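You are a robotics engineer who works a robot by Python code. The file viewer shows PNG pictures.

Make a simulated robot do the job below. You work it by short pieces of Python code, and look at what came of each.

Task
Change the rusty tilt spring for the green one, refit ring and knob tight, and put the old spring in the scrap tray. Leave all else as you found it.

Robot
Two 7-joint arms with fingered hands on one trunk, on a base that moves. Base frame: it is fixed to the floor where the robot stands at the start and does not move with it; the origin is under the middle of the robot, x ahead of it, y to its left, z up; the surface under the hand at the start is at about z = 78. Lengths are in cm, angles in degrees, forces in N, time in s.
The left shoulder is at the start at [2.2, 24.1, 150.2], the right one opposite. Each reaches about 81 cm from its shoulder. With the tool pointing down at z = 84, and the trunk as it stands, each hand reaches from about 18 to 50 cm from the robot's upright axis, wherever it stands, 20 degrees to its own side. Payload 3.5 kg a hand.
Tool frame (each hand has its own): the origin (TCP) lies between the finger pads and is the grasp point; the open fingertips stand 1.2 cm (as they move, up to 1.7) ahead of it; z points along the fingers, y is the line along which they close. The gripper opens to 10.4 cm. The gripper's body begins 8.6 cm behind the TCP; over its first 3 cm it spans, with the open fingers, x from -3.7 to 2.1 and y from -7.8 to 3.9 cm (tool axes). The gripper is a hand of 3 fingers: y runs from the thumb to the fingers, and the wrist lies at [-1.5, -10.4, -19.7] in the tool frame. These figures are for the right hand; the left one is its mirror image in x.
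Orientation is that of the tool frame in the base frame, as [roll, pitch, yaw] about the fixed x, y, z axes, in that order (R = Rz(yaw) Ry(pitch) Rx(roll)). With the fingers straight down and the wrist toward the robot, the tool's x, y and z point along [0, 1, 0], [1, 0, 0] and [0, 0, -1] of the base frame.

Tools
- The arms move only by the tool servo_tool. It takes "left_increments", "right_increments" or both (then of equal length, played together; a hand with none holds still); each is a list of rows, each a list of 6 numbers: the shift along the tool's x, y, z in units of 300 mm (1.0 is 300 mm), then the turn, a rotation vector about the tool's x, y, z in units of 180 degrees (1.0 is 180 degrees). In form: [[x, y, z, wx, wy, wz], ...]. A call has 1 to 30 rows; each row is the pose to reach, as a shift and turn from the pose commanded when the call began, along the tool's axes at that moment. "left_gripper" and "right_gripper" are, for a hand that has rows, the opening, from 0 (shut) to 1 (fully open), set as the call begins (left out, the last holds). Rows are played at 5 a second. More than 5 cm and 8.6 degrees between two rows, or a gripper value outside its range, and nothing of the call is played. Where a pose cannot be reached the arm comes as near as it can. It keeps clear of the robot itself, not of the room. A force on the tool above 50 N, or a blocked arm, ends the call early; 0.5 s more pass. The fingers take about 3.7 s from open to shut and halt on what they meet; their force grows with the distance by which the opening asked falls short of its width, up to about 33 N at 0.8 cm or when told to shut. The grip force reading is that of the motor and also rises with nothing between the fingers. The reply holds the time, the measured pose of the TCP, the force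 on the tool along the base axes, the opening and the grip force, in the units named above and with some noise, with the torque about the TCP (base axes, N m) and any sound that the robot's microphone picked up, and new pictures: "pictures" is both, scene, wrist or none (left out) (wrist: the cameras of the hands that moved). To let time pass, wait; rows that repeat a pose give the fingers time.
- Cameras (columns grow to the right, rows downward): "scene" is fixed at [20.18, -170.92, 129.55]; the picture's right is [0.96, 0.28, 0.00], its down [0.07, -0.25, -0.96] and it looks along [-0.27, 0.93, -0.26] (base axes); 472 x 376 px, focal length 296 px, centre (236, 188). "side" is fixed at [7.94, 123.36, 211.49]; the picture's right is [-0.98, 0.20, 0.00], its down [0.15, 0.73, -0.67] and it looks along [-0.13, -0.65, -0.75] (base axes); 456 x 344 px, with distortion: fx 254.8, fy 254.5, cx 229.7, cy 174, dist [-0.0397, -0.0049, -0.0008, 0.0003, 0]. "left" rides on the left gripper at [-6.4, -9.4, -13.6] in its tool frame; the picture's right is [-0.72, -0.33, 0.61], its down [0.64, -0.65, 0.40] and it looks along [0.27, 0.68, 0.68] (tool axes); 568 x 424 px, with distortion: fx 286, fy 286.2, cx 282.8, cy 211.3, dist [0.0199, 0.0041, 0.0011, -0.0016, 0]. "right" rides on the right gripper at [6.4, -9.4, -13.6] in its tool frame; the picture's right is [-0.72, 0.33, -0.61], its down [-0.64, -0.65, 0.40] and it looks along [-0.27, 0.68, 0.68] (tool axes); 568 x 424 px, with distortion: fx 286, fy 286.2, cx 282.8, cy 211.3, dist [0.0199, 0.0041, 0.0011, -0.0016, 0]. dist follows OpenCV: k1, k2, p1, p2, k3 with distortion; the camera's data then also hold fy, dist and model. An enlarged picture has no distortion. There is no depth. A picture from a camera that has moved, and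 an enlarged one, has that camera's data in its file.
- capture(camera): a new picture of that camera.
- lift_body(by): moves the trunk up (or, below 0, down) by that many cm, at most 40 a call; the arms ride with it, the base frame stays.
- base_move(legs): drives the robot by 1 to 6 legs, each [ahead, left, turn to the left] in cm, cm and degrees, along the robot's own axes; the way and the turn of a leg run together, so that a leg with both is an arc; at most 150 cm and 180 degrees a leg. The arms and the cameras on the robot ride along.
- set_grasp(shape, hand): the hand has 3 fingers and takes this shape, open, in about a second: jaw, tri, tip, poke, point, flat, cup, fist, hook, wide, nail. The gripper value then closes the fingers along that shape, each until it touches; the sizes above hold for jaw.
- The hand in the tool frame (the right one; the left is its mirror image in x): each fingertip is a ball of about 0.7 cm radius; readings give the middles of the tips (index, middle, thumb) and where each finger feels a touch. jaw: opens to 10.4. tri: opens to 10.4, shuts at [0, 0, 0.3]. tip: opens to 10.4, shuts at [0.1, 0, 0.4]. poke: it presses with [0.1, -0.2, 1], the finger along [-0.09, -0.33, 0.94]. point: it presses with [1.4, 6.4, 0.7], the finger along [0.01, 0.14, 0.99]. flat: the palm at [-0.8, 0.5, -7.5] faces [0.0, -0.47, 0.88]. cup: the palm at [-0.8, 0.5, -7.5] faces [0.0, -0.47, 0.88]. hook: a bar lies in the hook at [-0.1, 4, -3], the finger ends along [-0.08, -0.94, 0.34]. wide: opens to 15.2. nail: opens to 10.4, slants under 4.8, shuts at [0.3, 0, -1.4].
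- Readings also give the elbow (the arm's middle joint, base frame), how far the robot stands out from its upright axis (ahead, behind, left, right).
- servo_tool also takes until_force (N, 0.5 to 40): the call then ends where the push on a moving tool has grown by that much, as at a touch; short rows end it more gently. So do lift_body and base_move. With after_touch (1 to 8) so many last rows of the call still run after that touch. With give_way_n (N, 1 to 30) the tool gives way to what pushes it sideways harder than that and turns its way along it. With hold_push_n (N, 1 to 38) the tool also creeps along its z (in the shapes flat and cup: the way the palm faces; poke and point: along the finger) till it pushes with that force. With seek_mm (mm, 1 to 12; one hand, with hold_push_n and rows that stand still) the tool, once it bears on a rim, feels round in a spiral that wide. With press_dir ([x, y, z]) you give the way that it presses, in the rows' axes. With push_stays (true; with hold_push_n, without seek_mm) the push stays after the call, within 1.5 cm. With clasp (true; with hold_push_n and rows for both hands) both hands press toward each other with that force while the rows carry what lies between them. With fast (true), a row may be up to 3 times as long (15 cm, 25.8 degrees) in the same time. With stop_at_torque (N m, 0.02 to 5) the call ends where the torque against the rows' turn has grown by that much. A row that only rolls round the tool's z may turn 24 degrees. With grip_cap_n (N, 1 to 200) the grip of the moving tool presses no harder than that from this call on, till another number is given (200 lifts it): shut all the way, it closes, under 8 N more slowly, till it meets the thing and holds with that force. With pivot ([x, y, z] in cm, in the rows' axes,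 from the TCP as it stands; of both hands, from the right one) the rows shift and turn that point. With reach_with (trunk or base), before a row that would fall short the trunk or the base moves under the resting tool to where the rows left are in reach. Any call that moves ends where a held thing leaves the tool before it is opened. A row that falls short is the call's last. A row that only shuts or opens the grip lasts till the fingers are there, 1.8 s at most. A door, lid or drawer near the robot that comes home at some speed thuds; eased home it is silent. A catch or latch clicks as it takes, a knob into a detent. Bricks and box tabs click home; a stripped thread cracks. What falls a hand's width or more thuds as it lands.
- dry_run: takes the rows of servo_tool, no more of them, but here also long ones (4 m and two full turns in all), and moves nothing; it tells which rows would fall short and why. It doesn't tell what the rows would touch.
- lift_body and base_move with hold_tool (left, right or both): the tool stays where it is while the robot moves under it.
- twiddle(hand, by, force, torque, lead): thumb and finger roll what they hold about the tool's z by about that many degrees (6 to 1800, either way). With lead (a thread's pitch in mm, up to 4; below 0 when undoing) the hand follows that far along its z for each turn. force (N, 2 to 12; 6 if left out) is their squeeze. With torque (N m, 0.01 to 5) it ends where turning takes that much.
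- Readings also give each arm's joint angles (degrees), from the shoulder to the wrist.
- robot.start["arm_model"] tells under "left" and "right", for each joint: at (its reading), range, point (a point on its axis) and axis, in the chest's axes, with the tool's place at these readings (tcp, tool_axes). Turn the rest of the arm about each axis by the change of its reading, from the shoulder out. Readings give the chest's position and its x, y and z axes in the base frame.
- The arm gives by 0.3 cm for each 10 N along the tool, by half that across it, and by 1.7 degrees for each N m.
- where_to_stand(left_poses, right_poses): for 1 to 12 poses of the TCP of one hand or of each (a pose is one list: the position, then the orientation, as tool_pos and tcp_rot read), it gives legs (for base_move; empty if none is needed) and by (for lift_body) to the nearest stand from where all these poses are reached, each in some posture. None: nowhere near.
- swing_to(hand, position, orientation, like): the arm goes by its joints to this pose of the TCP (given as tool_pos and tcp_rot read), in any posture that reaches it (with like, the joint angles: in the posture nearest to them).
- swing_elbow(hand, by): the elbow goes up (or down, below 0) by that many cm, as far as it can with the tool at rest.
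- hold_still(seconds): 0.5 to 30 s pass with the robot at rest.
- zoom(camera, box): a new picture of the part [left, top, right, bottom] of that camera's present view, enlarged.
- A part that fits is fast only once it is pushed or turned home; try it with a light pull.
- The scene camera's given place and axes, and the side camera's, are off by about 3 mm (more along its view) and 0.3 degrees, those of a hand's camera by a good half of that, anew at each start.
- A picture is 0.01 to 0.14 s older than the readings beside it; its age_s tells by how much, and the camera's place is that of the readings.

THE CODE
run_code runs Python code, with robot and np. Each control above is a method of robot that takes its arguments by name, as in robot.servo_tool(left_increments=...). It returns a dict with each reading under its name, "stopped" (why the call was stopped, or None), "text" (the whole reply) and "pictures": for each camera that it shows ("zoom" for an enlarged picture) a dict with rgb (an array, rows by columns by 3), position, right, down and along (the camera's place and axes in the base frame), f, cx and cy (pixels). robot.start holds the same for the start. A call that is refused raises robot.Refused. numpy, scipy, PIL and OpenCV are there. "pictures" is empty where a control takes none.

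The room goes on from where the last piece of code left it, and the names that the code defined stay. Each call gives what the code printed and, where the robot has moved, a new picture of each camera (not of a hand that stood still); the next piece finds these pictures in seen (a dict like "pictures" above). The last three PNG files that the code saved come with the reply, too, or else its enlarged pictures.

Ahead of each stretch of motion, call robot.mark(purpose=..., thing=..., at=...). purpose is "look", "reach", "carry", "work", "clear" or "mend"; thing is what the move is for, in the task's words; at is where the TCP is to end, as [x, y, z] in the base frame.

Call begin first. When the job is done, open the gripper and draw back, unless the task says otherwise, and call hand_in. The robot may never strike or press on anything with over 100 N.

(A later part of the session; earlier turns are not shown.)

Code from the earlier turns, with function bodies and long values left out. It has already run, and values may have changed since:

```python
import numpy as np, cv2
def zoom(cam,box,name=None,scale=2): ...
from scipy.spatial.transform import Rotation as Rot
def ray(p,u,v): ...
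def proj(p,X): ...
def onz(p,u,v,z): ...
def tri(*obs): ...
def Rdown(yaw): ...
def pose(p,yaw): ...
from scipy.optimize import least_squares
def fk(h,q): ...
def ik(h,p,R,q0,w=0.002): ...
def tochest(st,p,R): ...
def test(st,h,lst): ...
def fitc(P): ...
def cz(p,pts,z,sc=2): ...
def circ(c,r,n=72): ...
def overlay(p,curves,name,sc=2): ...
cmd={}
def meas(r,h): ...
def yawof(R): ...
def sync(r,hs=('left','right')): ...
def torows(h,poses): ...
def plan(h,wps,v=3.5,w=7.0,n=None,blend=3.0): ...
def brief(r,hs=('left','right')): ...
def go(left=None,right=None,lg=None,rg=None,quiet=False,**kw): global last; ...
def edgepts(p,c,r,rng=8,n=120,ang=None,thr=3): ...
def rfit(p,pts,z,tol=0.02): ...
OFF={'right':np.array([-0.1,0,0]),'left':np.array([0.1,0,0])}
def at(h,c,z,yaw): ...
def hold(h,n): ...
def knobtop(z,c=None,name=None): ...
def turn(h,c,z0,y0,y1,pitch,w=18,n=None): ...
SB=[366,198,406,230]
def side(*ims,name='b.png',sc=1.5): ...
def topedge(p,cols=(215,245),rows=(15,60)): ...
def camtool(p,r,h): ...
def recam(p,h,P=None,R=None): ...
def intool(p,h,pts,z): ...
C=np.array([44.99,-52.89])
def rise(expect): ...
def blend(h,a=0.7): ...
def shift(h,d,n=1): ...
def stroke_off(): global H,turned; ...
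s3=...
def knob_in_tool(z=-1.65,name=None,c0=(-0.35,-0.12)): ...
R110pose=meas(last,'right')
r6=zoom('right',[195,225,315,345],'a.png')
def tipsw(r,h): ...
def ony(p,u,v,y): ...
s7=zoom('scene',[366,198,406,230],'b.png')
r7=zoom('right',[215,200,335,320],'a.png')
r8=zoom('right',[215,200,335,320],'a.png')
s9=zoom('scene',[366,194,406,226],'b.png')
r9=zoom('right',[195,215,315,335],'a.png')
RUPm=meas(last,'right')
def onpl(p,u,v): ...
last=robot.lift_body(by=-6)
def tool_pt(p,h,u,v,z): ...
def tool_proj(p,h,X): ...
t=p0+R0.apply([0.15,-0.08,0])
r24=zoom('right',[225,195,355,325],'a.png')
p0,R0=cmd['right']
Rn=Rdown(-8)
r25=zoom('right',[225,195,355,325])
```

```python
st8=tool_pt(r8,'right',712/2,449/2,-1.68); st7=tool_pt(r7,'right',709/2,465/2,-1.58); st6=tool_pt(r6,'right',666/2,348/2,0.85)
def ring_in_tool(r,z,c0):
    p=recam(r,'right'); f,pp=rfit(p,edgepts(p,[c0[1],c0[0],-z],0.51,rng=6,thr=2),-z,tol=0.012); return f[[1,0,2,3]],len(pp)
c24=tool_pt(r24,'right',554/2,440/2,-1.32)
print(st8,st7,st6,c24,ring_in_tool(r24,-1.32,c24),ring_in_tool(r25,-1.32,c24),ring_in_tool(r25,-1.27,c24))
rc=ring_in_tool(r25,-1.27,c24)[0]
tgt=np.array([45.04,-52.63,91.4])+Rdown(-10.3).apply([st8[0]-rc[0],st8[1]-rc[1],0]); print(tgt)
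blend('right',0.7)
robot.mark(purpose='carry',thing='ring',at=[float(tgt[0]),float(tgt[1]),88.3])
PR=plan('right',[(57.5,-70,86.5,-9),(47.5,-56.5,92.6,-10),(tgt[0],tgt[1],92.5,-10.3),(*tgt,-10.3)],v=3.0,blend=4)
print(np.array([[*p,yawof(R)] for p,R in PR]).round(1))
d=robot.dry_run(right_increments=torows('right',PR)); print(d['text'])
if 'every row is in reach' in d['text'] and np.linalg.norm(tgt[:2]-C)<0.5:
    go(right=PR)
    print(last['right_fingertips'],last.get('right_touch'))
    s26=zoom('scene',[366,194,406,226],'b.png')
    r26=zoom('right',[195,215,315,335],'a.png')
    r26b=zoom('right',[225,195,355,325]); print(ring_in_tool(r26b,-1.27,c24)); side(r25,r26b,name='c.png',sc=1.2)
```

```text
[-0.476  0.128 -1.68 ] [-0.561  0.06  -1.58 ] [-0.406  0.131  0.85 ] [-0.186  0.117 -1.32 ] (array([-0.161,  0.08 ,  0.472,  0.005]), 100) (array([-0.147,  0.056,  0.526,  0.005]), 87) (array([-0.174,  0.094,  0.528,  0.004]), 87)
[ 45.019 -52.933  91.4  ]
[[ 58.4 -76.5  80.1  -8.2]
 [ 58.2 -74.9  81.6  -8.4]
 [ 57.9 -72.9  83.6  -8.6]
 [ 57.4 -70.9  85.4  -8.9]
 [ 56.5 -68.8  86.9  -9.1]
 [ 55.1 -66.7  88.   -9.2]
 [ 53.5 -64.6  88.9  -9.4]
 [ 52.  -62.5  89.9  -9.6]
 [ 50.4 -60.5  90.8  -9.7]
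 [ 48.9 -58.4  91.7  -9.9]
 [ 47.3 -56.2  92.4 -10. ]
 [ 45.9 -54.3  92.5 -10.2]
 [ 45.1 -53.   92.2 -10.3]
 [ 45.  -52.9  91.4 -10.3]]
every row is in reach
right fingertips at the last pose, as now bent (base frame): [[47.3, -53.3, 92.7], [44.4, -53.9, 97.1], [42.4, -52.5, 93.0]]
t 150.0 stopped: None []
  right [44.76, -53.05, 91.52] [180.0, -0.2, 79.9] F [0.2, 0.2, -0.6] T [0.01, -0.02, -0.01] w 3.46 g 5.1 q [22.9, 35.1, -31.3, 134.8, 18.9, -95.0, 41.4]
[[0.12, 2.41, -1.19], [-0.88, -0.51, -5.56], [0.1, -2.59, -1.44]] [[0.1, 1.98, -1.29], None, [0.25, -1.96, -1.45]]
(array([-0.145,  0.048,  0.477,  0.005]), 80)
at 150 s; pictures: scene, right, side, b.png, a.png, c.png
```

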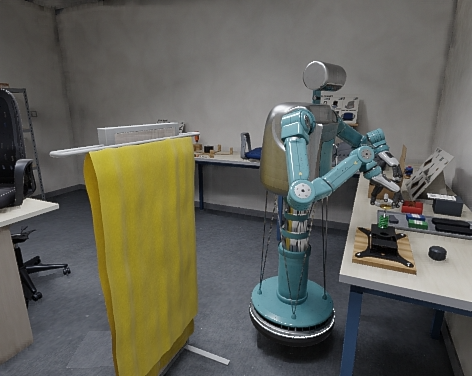

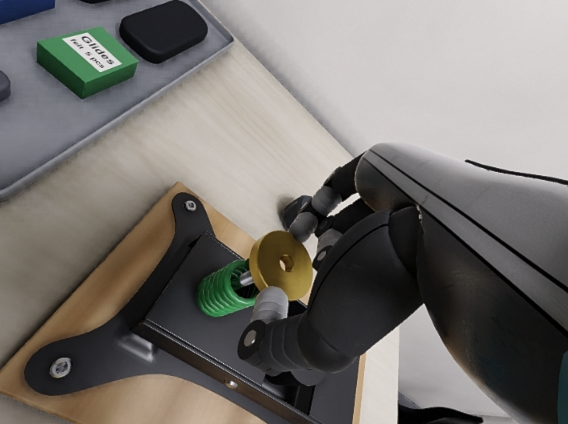

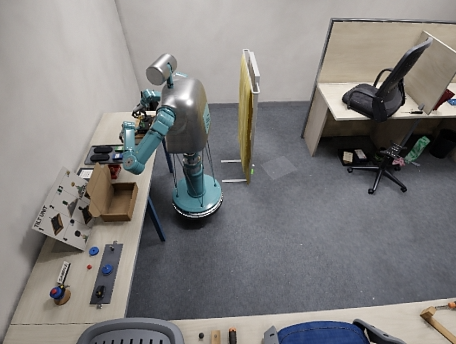

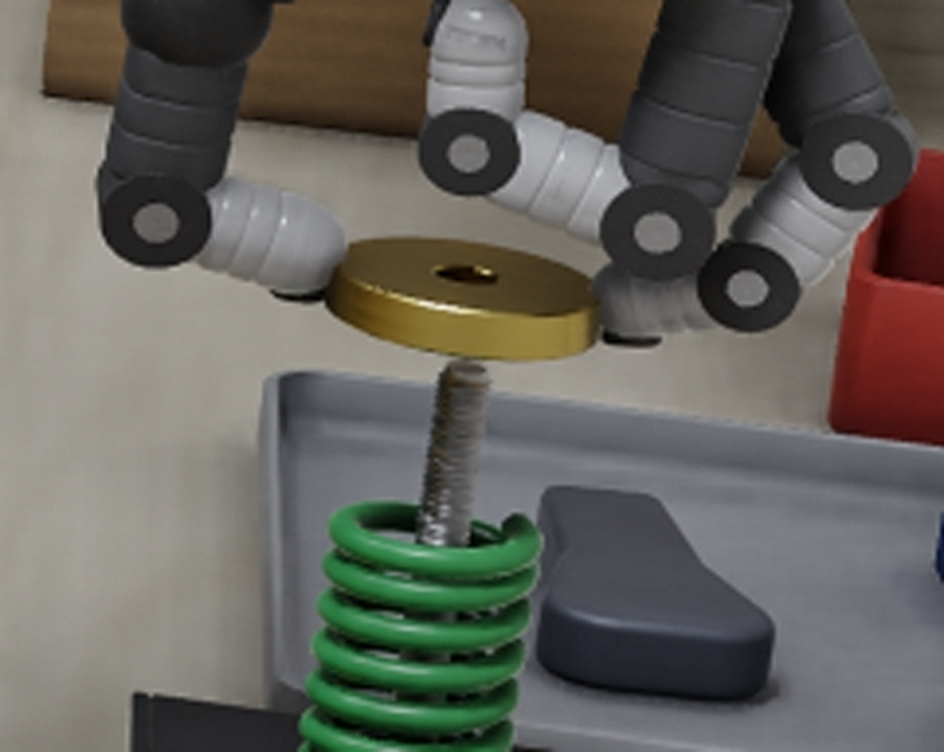

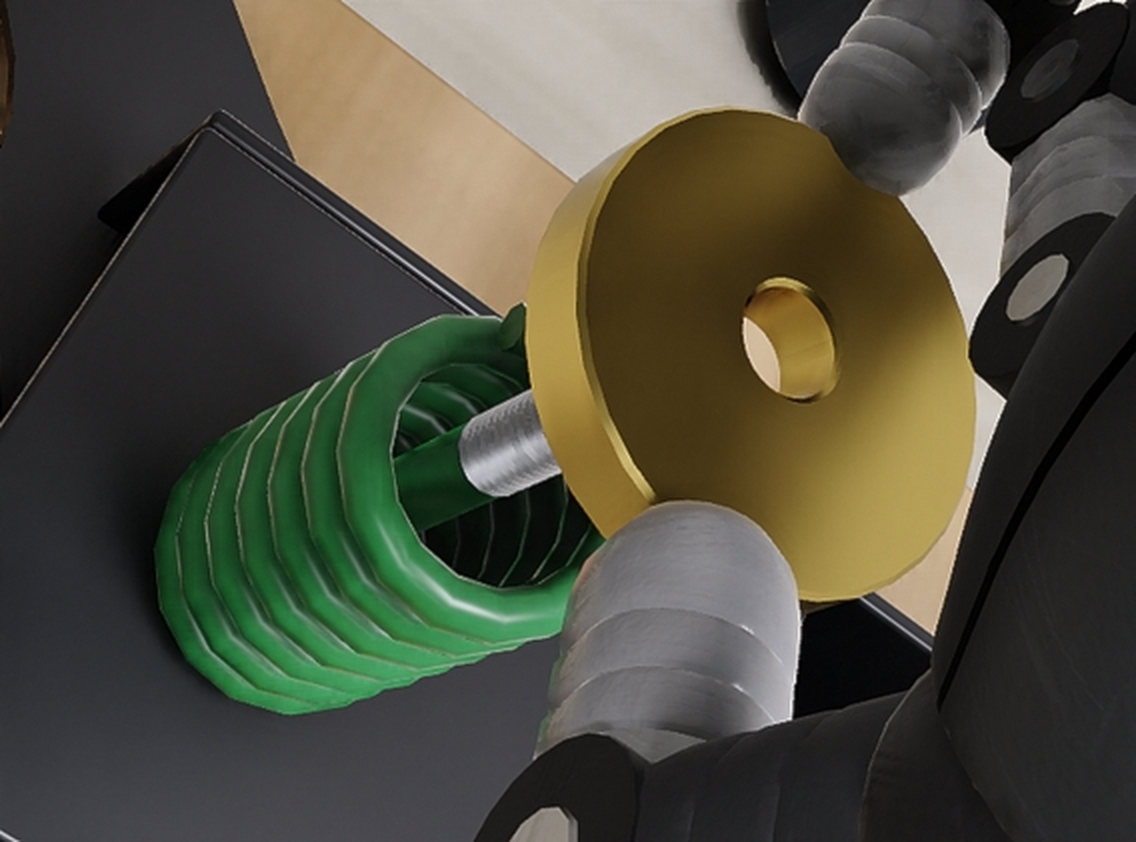

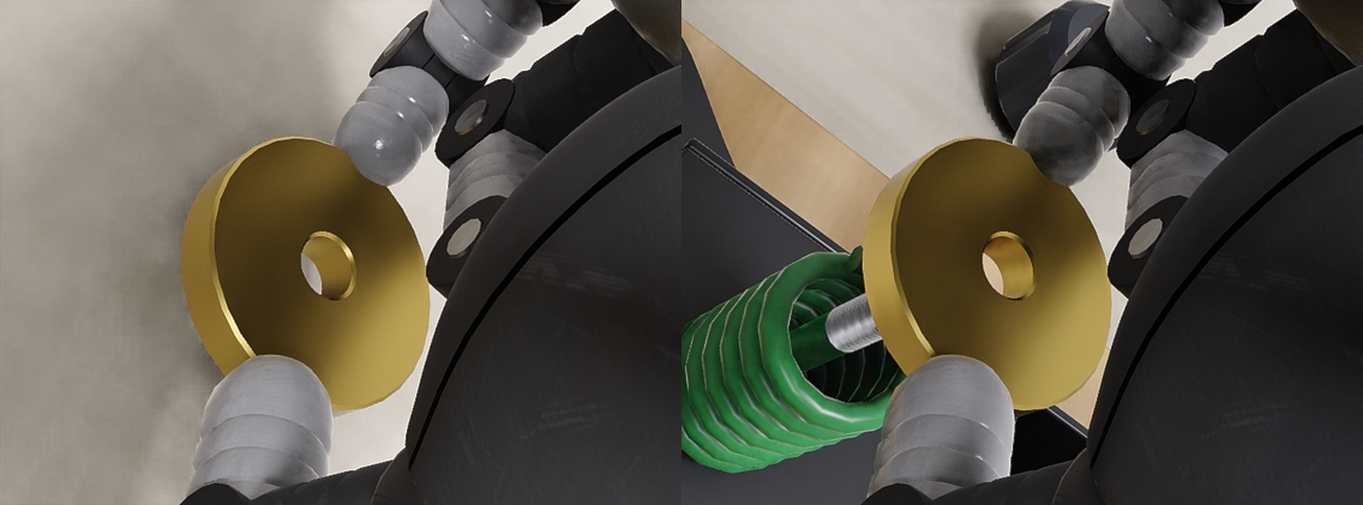

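```python
def plane_off(p,uv_axis,X):
    o,d=ray(p,*uv_axis); n=np.array([d[1],-d[0],0]); n/=np.linalg.norm(n); return n[:2],(X-o)@n
P,R=meas(last,'right'); R=Rdown(-10.2); p=recam(r26,'right',P,R)
Xh=onz(p,791/2,340/2,P[2]+1.27)
n1,e1=plane_off(p,(517.5/2,443.8/2),Xh)
Xs=ony(s26,466.5/2,274/2,-52.89); n2,e2=plane_off(s26,(464.5/2,370/2),Xs)
print(Xh,n1,e1,n2,e2); dxy=np.linalg.solve(np.array([n1,n2]),[-e1,-e2]); print(dxy)
# same check on the picture from when the ring had just come off
p9=recam(r9,'right',RUPm[0],R); X9=onz(p9,722/2,415/2,RUPm[0][2]-0.03); print(plane_off(p9,(468/2,524/2),X9),plane_off(s9,(464.5/2,370/2),ony(s9,471/2,272/2,-52.89)))
# tilt of the ring from its outline
pts=np.array([(585,300),(590,230),(615,170),(660,125),(720,107),(790,118),(920,225),(955,300),(975,390),(972,470),(945,545),(895,588),(835,601),(655,495),(620,440),(595,370)])/2
pt=recam(r26,'right')
def res(x):
    c=np.array([x[0],x[1],1.27]); nrm=Rot.from_rotvec([x[2],x[3],0]).apply([0,0,1]); out=[]
    for u,v in pts:
        o,d=ray(pt,u,v); X=o+d*((c-o)@nrm)/(d@nrm); out.append(np.linalg.norm(X-c)-x[4])
    return out
s=least_squares(res,[0,0,0,0,2]); print(s.x[[1,0,4]],np.degrees(s.x[2:4]),np.std(s.fun))
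```

```text
[ 44.803 -53.213  92.79 ] [-0.695 -0.719] 0.16571004902643016 [ 0.979 -0.205] -0.1649287984311617
[0.18  0.056]
(array([-0.727, -0.687]), np.float64(-0.009395501935586408)) (array([ 0.979, -0.205]), np.float64(-0.1049530151583856))
[-0.186  0.08   2.093] [0.422 1.974] 0.013109362827142491
at 150 s; pictures: none, as the robot has not moved
```

```python
p0,R0=cmd['right']; p0=p0+[0.17,0.055,0]
go(right=[(p0+[0,0,-dz],R0) for dz in (0.2,0.45,0.7,0.95,1.25,1.6,2.0,2.4,2.75,3.0,3.2,3.4,3.55)],until_force=2.2)
print(last['right_fingertips'],last.get('right_touch'))
s27=zoom('scene',SB); side(s7,s27)
r27=zoom('right',[215,200,335,320],'a.png')
```

```text
t 153.3 stopped: stopped in row 13 (right hand): the force on the tool changed by as much as was asked; the commanded pose now lies on the row's line, as far along as the tool got []
  right [45.12, -52.95, 88.25] [-179.9, -0.1, 79.6] F [-0.6, 0.4, 1.4] T [0.0, -0.04, -0.02] w 3.44 g 5.1 q [19.8, 35.7, -33.8, 130.9, 15.3, -88.3, 42.2]
[[0.27, 2.42, -1.41], [-0.88, -0.51, -5.56], [0.1, -2.59, -1.44]] [[0.1, 1.81, -1.42], None, [0.19, -2.0, -1.32]]
at 153 s; pictures: scene, right, side, b.png, a.png
```

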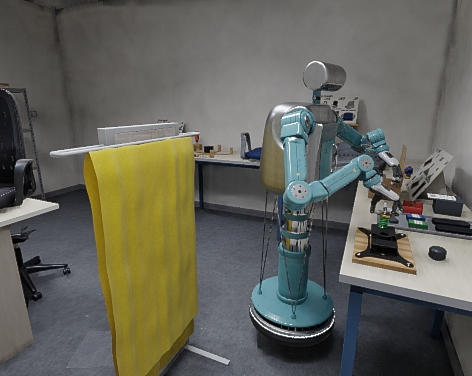

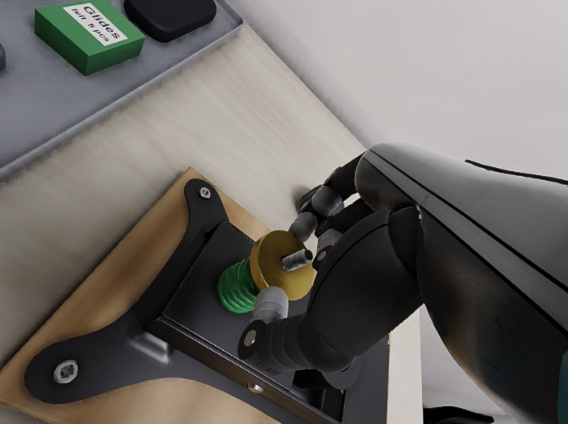

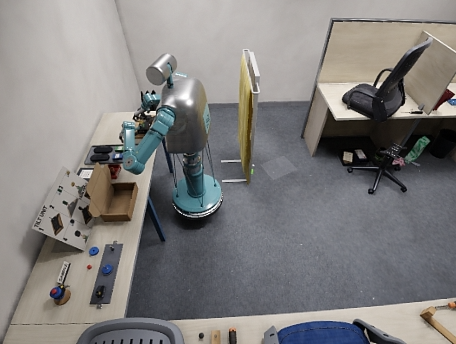

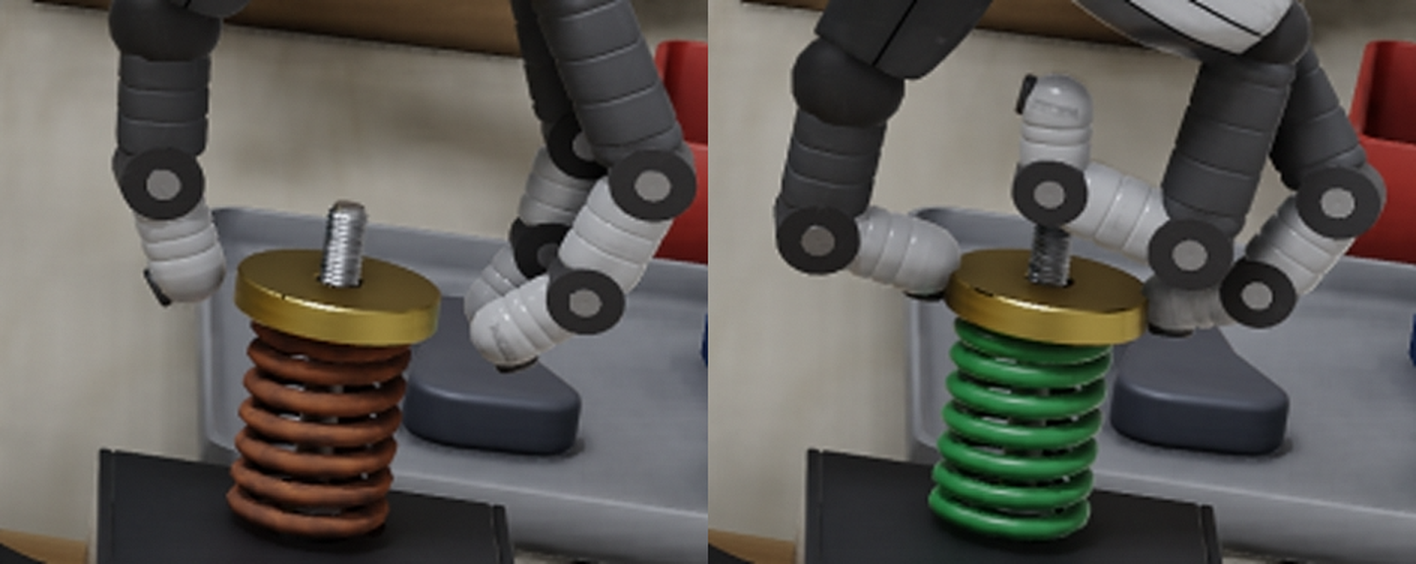

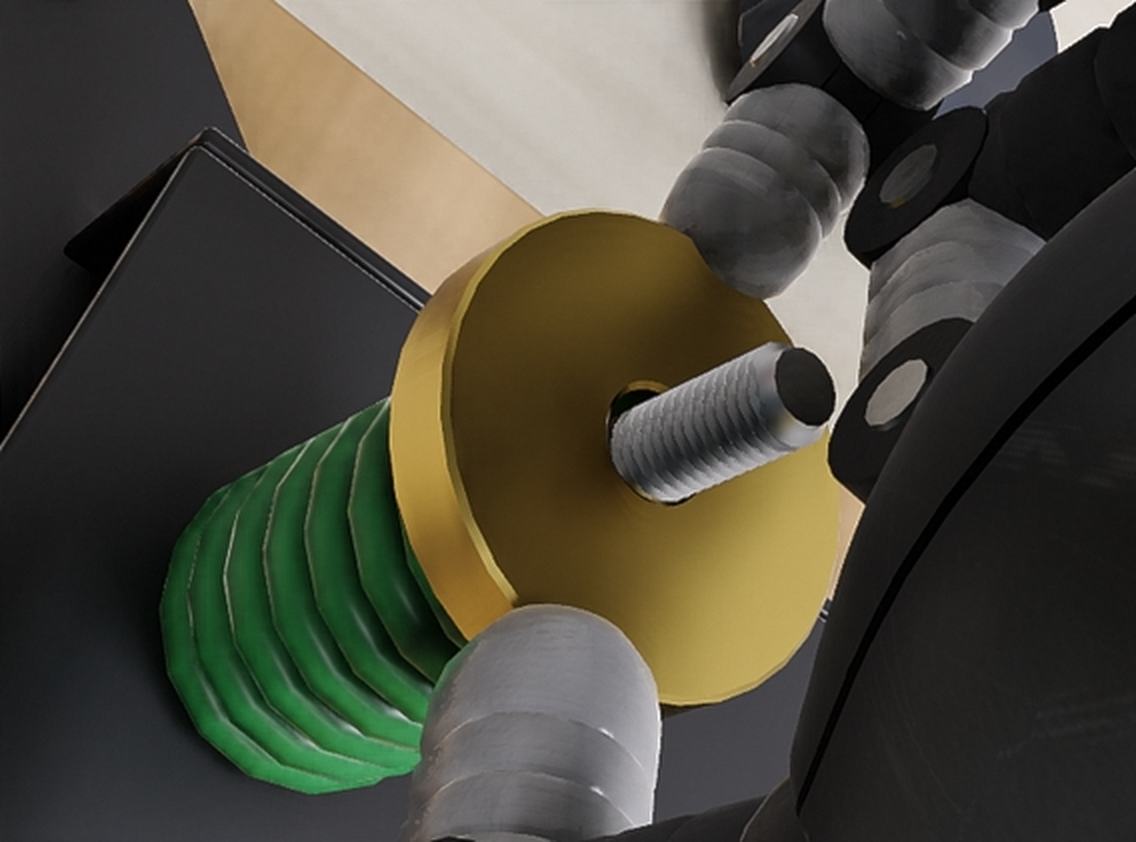

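```python
robot.mark(purpose='clear',thing='ring',at=[45.1,-52.95,93])
p0,R0=cmd['right']
go(right=[(p0+[0,0,0.05],R0),(p0+[0,-0.02,0.12],R0),(p0+[0,-0.1,0.3],R0),(p0+[0,-0.2,1.0],R0),(p0+[0,-0.3,2.4],R0),(p0+[0.1,-0.4,4.2],R0)],rg=4.7)
robot.mark(purpose='reach',thing='knob',at=[61.1,-62.2,80.6])
go(right=plan('right',[(54,-58,93.5,-5),(61.1,-62.18,91,0),(61.1,-62.18,87,0)],v=3.5,blend=3))
last=robot.set_grasp(shape='jaw',hand='right'); brief(last,['right'])
blend('right',0.6)
s28=zoom('scene',SB); side(s7,s28)
r28=zoom('right',[165,225,295,345],'a.png')
P,R=meas(last,'right'); p=recam(r28,'right',P,R)
f,pp=rfit(p,edgepts(p,[61.15,-62.6,82.0],2.13,rng=18,thr=0.8),82.0); print(f,len(pp)); overlay(p,[circ([*f[:2],82.0],f[2])],'a.png')
```

```text
t 155.8 stopped: None []
  right [45.21, -53.29, 92.28] [-179.9, -0.2, 79.6] F [0.5, 0.2, -0.1] T [0.02, -0.01, 0.02] w 4.77 g 0.0 q [24.7, 35.3, -31.1, 134.6, 20.4, -96.1, 41.7]
t 157.9 stopped: None []
  right [61.1, -62.14, 86.93] [-179.7, 0.2, 90.2] F [0.2, 1.1, 0.0] T [-0.03, 0.0, -0.04] w 4.77 g 0.0 q [43.3, 28.1, -31.5, 84.8, 34.6, -68.2, 9.9]
t 158.8 stopped: None []
  right [61.07, -62.14, 86.95] [-179.7, 0.2, 90.2] F [-0.5, -0.4, 0.0] T [0.01, -0.01, 0.0] w 9.46 g 0.0 q [43.2, 28.1, -31.4, 84.9, 34.6, -68.2, 9.9]
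[ 61.    -62.551   2.152   0.003] 89
at 159 s; pictures: scene, right, side, b.png, a.png
```

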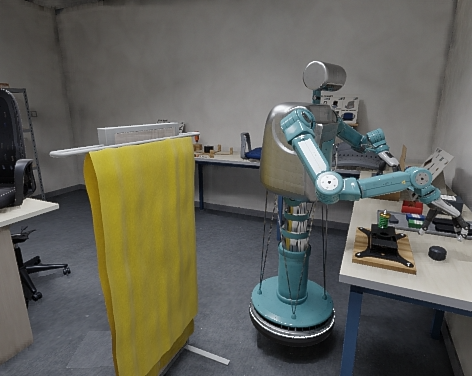

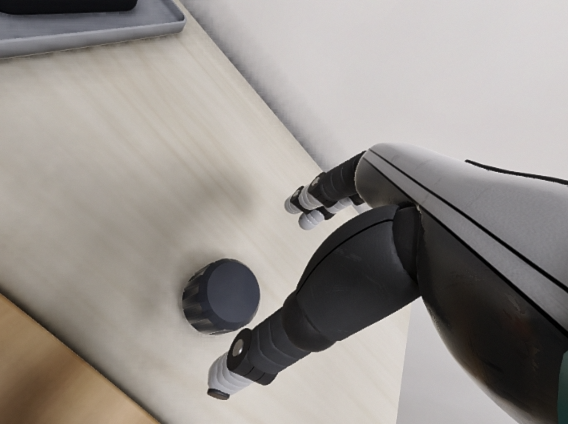

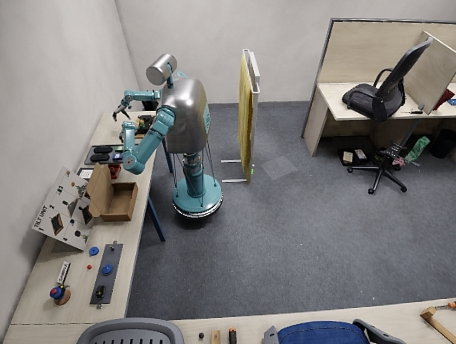

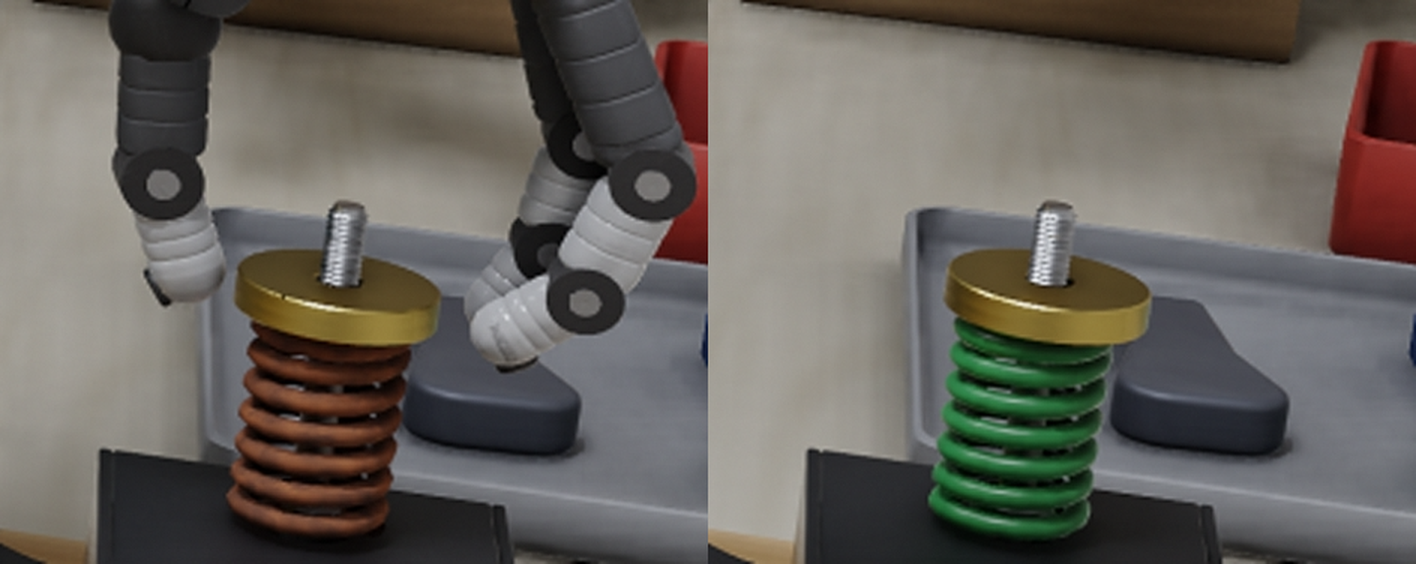

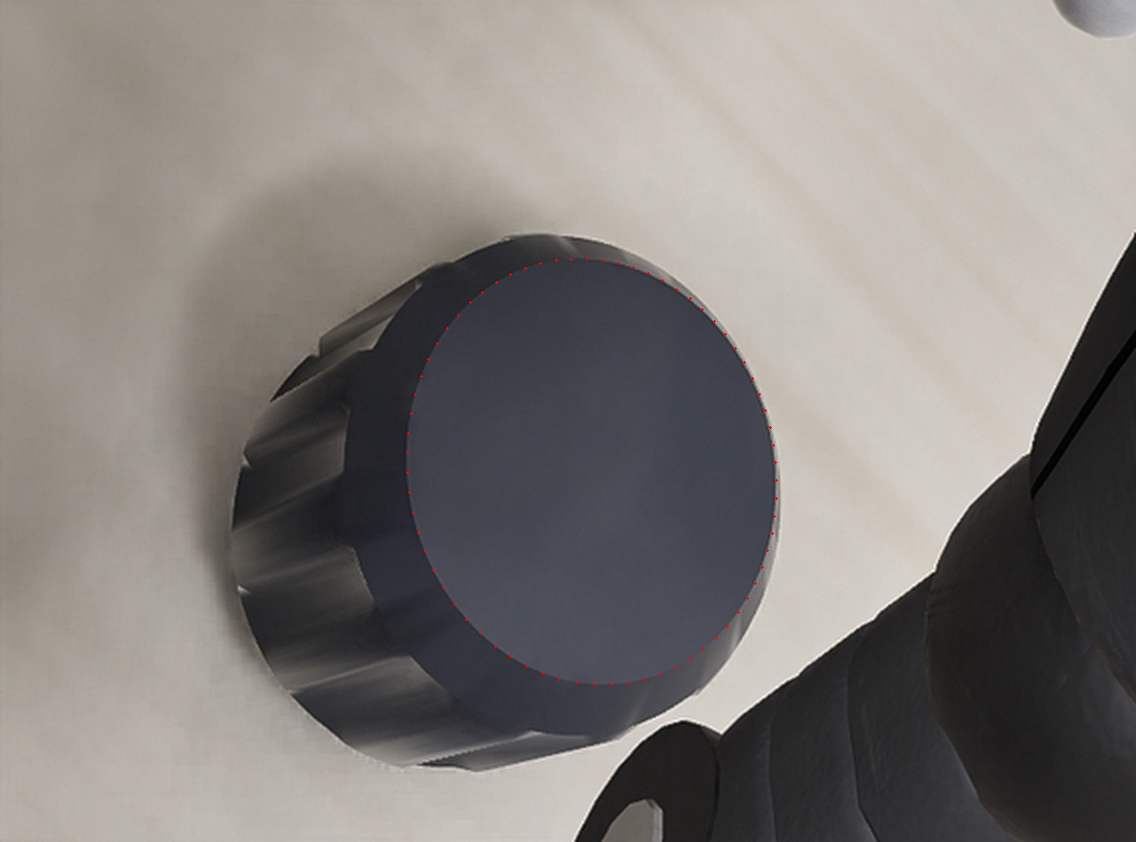

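```python
go(right=plan('right',[(61.03,-62.18,80.55,0)],v=1.8),rg=6.0,grip_cap_n=14)
k=knob_in_tool(z=-1.45,c0=(-0.42,0.03))
go(right=hold('right',1),rg=4.0,grip_cap_n=14)
print(last['right_fingertips'],last.get('right_touch'))
kg=knob_in_tool(z=-1.45,c0=(-0.42,0.03),name='a.png')
```

```text
t 160.5 stopped: None []
  right [61.03, -62.17, 80.49] [179.7, 0.1, 90.3] F [-0.1, 0.0, -1.1] T [0.05, -0.01, 0.01] w 5.98 g 0.0 q [39.5, 25.6, -32.6, 76.6, 32.6, -57.6, 7.0]
knob in tool x,y,r [-0.519  0.111  2.178  0.005] 70
t 161.8 stopped: None []
  right [61.03, -62.19, 80.49] [179.7, 0.1, 90.3] F [0.2, 0.5, 0.4] T [-0.03, 0.03, 0.01] w 4.31 g 14.0 q [39.5, 25.6, -32.6, 76.6, 32.6, -57.6, 7.0]
[[0.58, 2.74, 0.42], [-1.08, 2.8, 0.38], [0.0, -3.06, 0.29]] [[0.43, 2.29, 0.34], [-1.02, 2.35, 0.4], [-0.1, -2.55, 0.29]]
knob in tool x,y,r [-0.538  0.07   2.176  0.006] 69
at 162 s; pictures: scene, right, side, a.png
```

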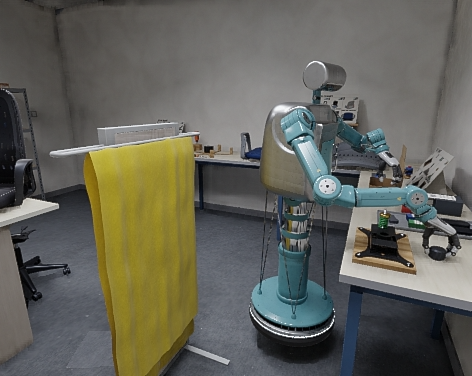

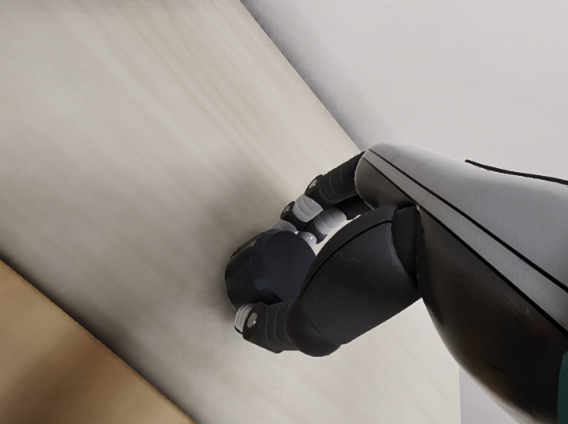

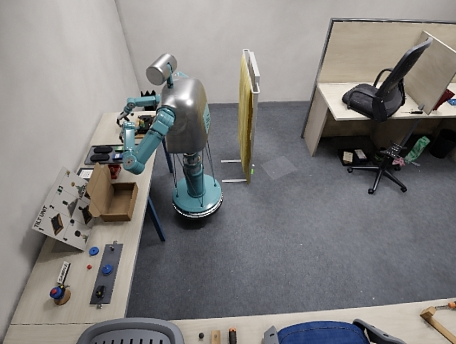

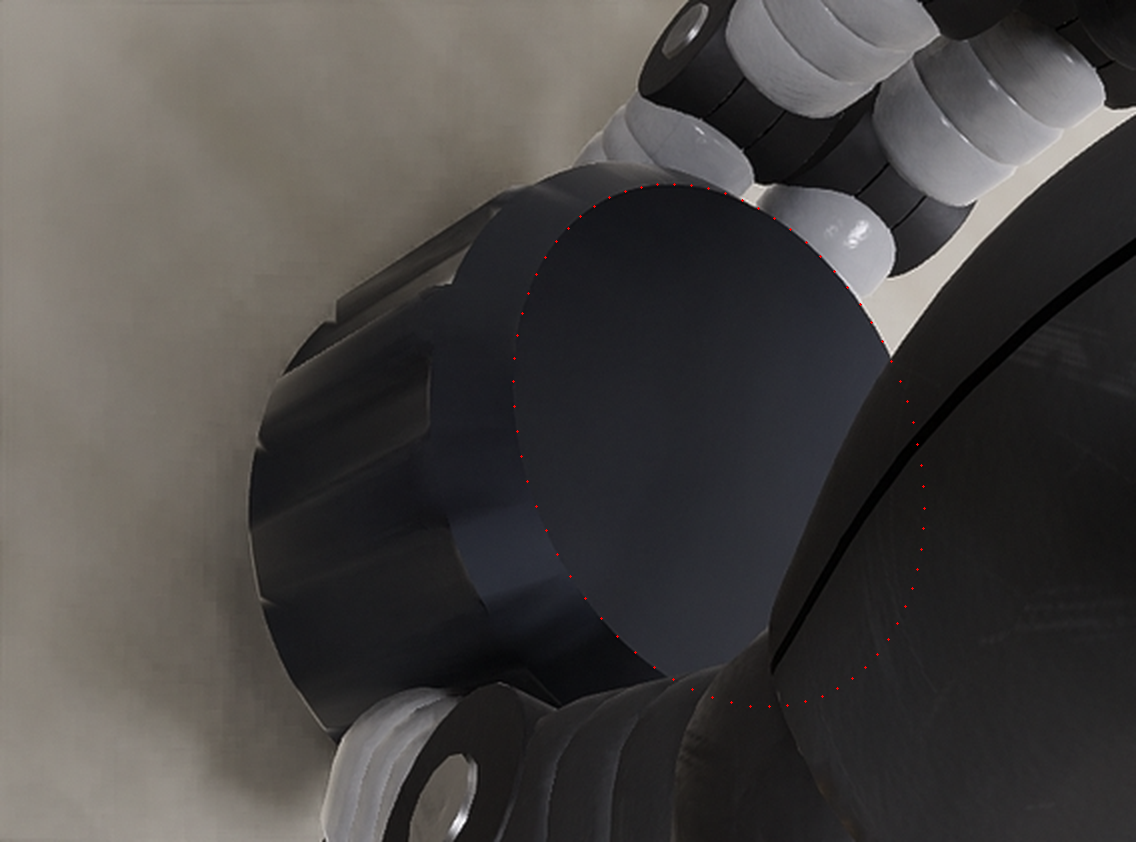

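```python
OFF['right']=np.array([-0.27,-0.03,0]); a=at('right',C,95.6,110)
robot.mark(purpose='carry',thing='knob',at=[a[0],a[1],92.7])
last=robot.lift_body(by=17.7); brief(last); print(last['chest position']); sync(last)
if not last['stopped']:
    PR=plan('right',[a],v=3.5,w=8.3)
    d=robot.dry_run(right_increments=torows('right',PR)); print(d['text'])
    if 'every row is in reach' in d['text']:
        go(right=PR)
        s30=zoom('scene',[364,190,410,228],'b.png')
        r30=zoom('right',[175,215,315,340],'a.png')
        kh=knob_in_tool(z=-1.5,c0=(-0.5,0.03))
```

```text
t 164.6 stopped: None []
  left [50.97, -20.18, 112.64] [-179.7, 0.0, 45.1] F [-0.1, -0.7, 0.6] T [-0.01, -0.01, 0.01] w 4.51 g 0.1 q [36.7, 46.7, -44.7, 133.0, 42.0, -82.1, 34.4]
  right [61.13, -62.08, 97.99] [179.8, 0.0, 90.3] F [-0.5, -0.4, -1.2] T [0.0, 0.02, 0.01] w 4.21 g 7.3 q [38.9, 19.1, -27.7, 64.6, 31.7, -56.0, -1.3]
[10.64, -24.61, 140.06]
every row is in reach
right fingertips at the last pose, as now bent (base frame): [[43.2, -50.6, 95.4], [44.8, -50.0, 95.4], [45.7, -55.9, 95.5]]
t 168.3 stopped: None []
  right [44.61, -52.95, 95.85] [179.8, 0.0, -160.2] F [-0.3, -0.8, -0.7] T [0.0, -0.01, -0.01] w 4.18 g 7.6 q [40.8, 24.8, -43.2, 65.4, 78.5, -94.1, -102.5]
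knob in tool x,y,r [-0.456 -0.047  2.155  0.007] 61
at 168 s; pictures: scene, right, left, side, b.png, a.png
```

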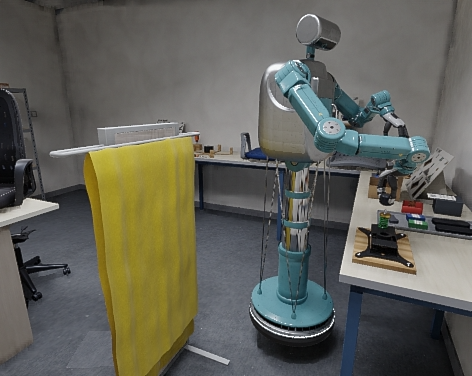

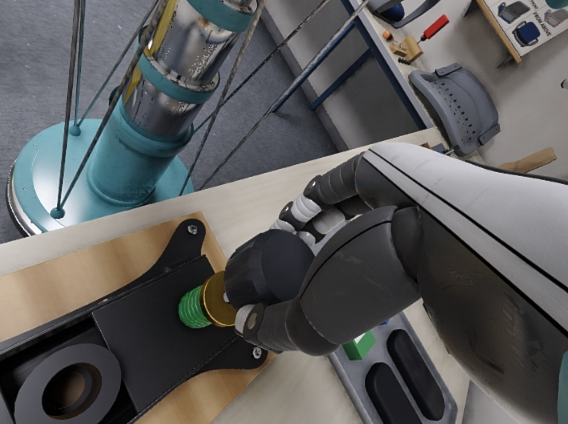

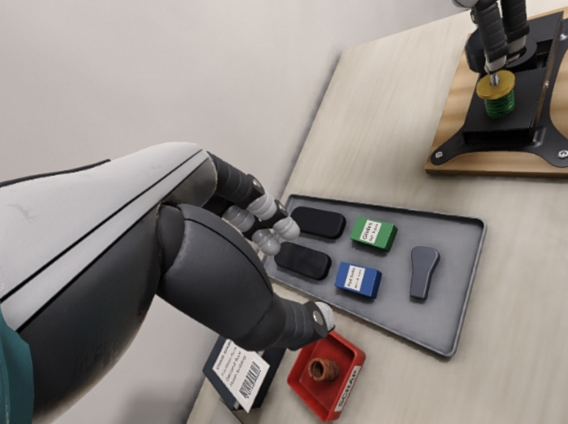

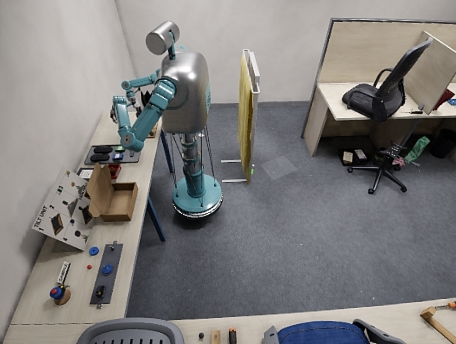

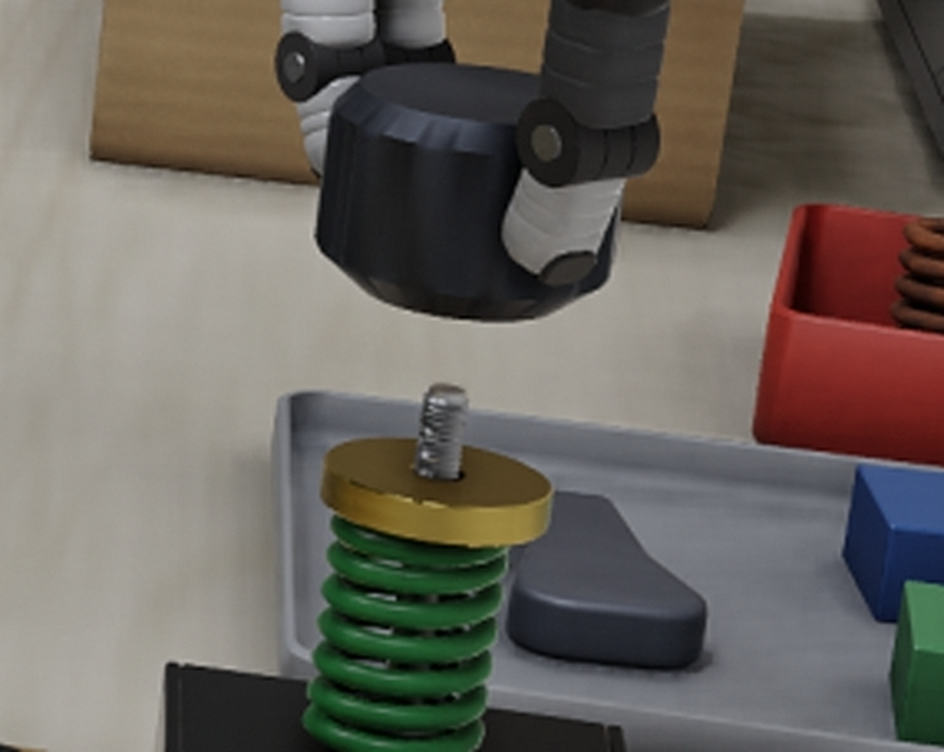

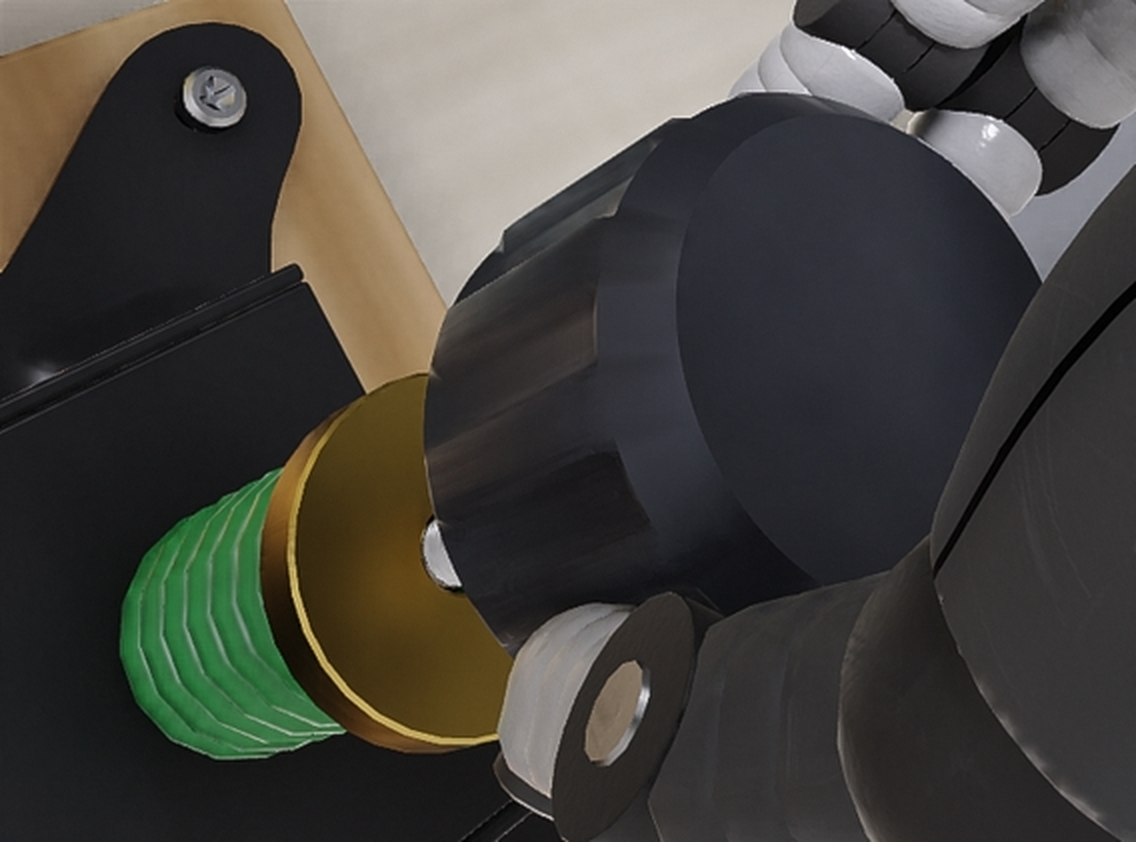

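```python
P,R=meas(last,'right'); p=recam(r30,'right',P,R)
Xk=P+R.apply([-0.456,-0.047,-1.5])
fr=cz(p,[(425,373),(375,390),(325,432),(297,485),(286,550),(298,620),(335,690),(390,733),(445,747),(495,741)],89.55); print('ring',fr,'knob',Xk)
n1,e1=plane_off(p,(454/2,549/2),Xk)
Xs=ony(s30,462.5/2,256/2,-52.89); n2,e2=plane_off(s30,(447/2,389/2),Xs)
dxy=np.linalg.solve(np.array([n1,n2]),[-e1,-e2]); print(n1,e1,n2,e2,dxy)
l30=zoom('left',[450,10,545,125],'b.png')
print(cmd['right'][0], R110pose[0])
```

```text
ring [ 45.26  -52.762   2.05    0.009] knob [ 45.057 -52.845  97.35 ]
[ 0.957 -0.29 ] -0.11491091730881989 [ 0.979 -0.205] -0.056347704127183956 [-0.081 -0.663]
[ 44.726 -52.954  95.6  ] [ 44.58 -52.88  96.14]
at 168 s; pictures: b.png
```

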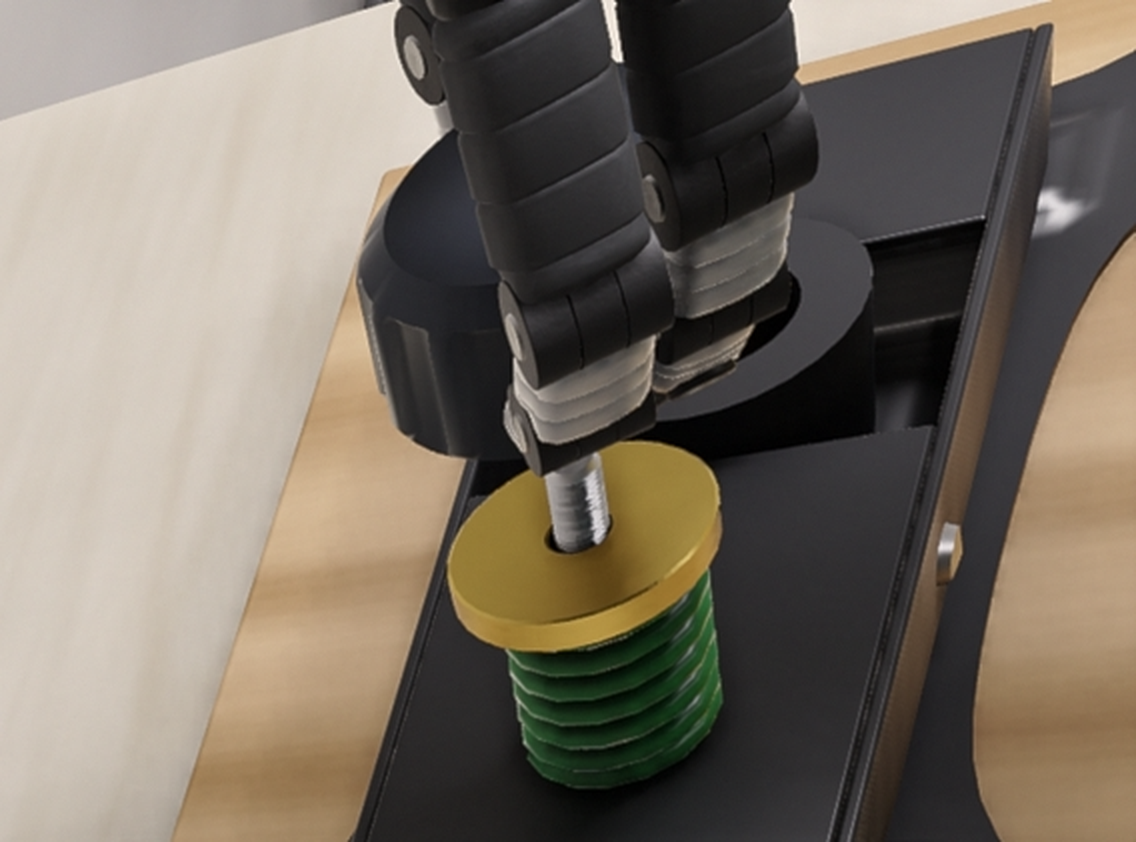

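```python
blend('right',0.8)
p0,R0=cmd['right']; p0=p0+[0.11,0.02,0]; R0=Rdown(110)
go(right=[(np.array([p0[0],p0[1],z]),R0) for z in (95.3,94.8,94.3,93.95,93.65,93.35,93.05,92.8,92.6,92.4,92.25,92.1)],until_force=3.5)
h_,s31=rise(0.6); print('rise',h_); side(s3,s31)
```

```text
t 171.2 stopped: stopped in row 12 (right hand): the force on the tool changed by as much as was asked; the commanded pose now lies on the row's line, as far along as the tool got []
  right [44.7, -52.84, 92.61] [179.8, 0.0, -160.2] F [0.1, 0.6, 1.0] T [0.01, -0.01, 0.04] w 4.14 g 7.2 q [40.7, 22.0, -44.2, 57.6, 76.9, -91.0, -107.8]
rise 0.5031389723230237
at 171 s; pictures: scene, right, side, b.png
```

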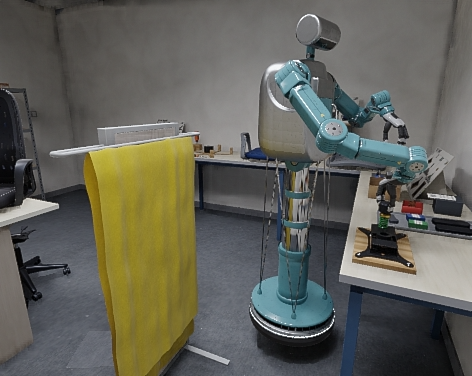

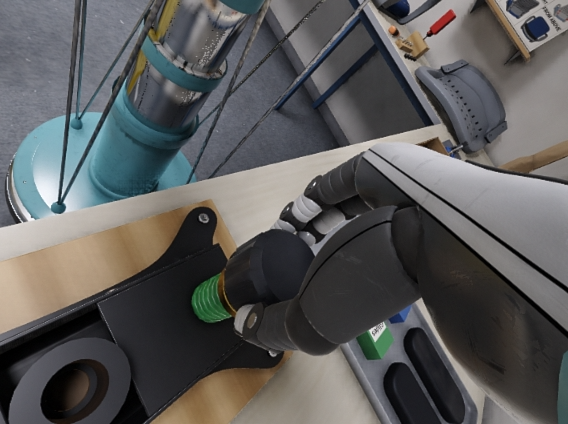

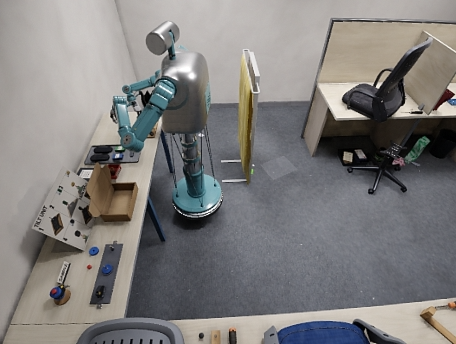

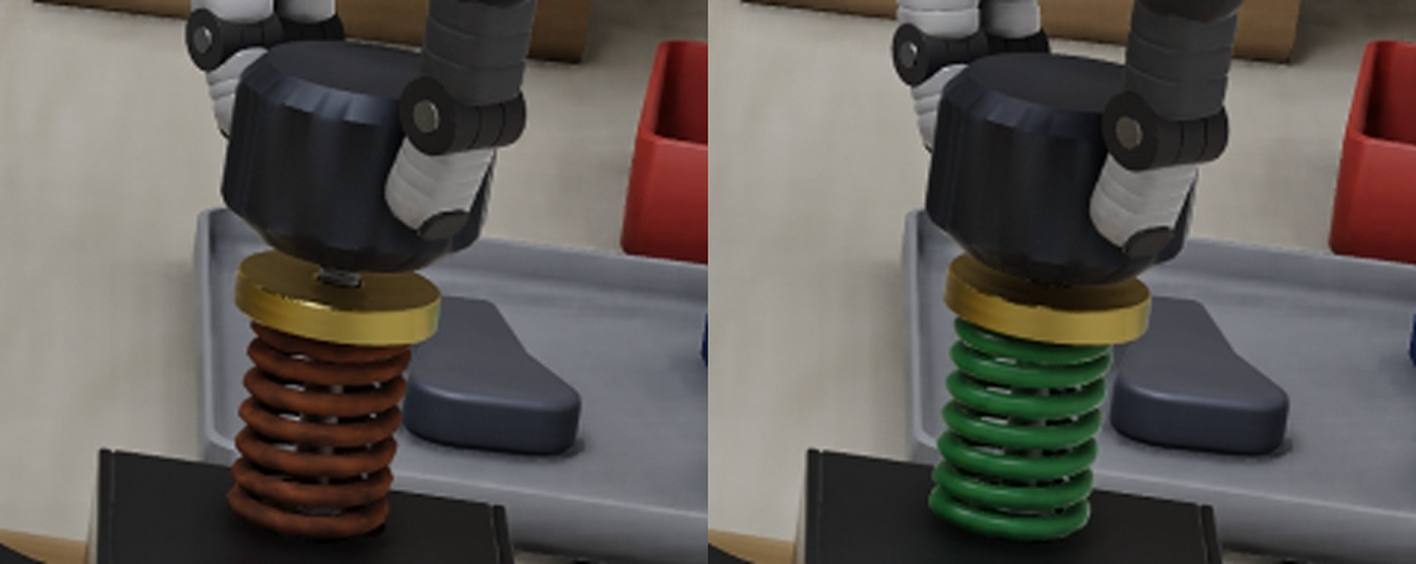

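```python
robot.mark(purpose='work',thing='knob',at=[45.0,-52.9,92.1])
OFF['right']=np.array([-0.25,0,0]); H=0.503; turned_on=0
p0,R0=cmd['right']; c_now=(p0+R0.apply(OFF['right']))[:2]; print(c_now)
cc=(c_now+C)/2
go(right=turn('right',cc,p0[2]-0.1,yawof(R0),-70,0.2,w=16),stop_at_torque=0.3)
h_,s32=rise(0.45); print('rise',h_); side(s31,s32)
```

```text
[ 44.935 -52.755]
t 174.3 stopped: None []
  right [45.29, -52.8, 92.51] [179.6, 0.1, 20.0] F [0.1, -0.3, 2.7] T [0.0, 0.03, 0.04] w 4.26 g 11.5 q [11.7, 4.4, -32.2, 92.0, -28.2, -94.9, 82.4]
rise 0.4408936451729876
at 174 s; pictures: scene, right, side, b.png
```

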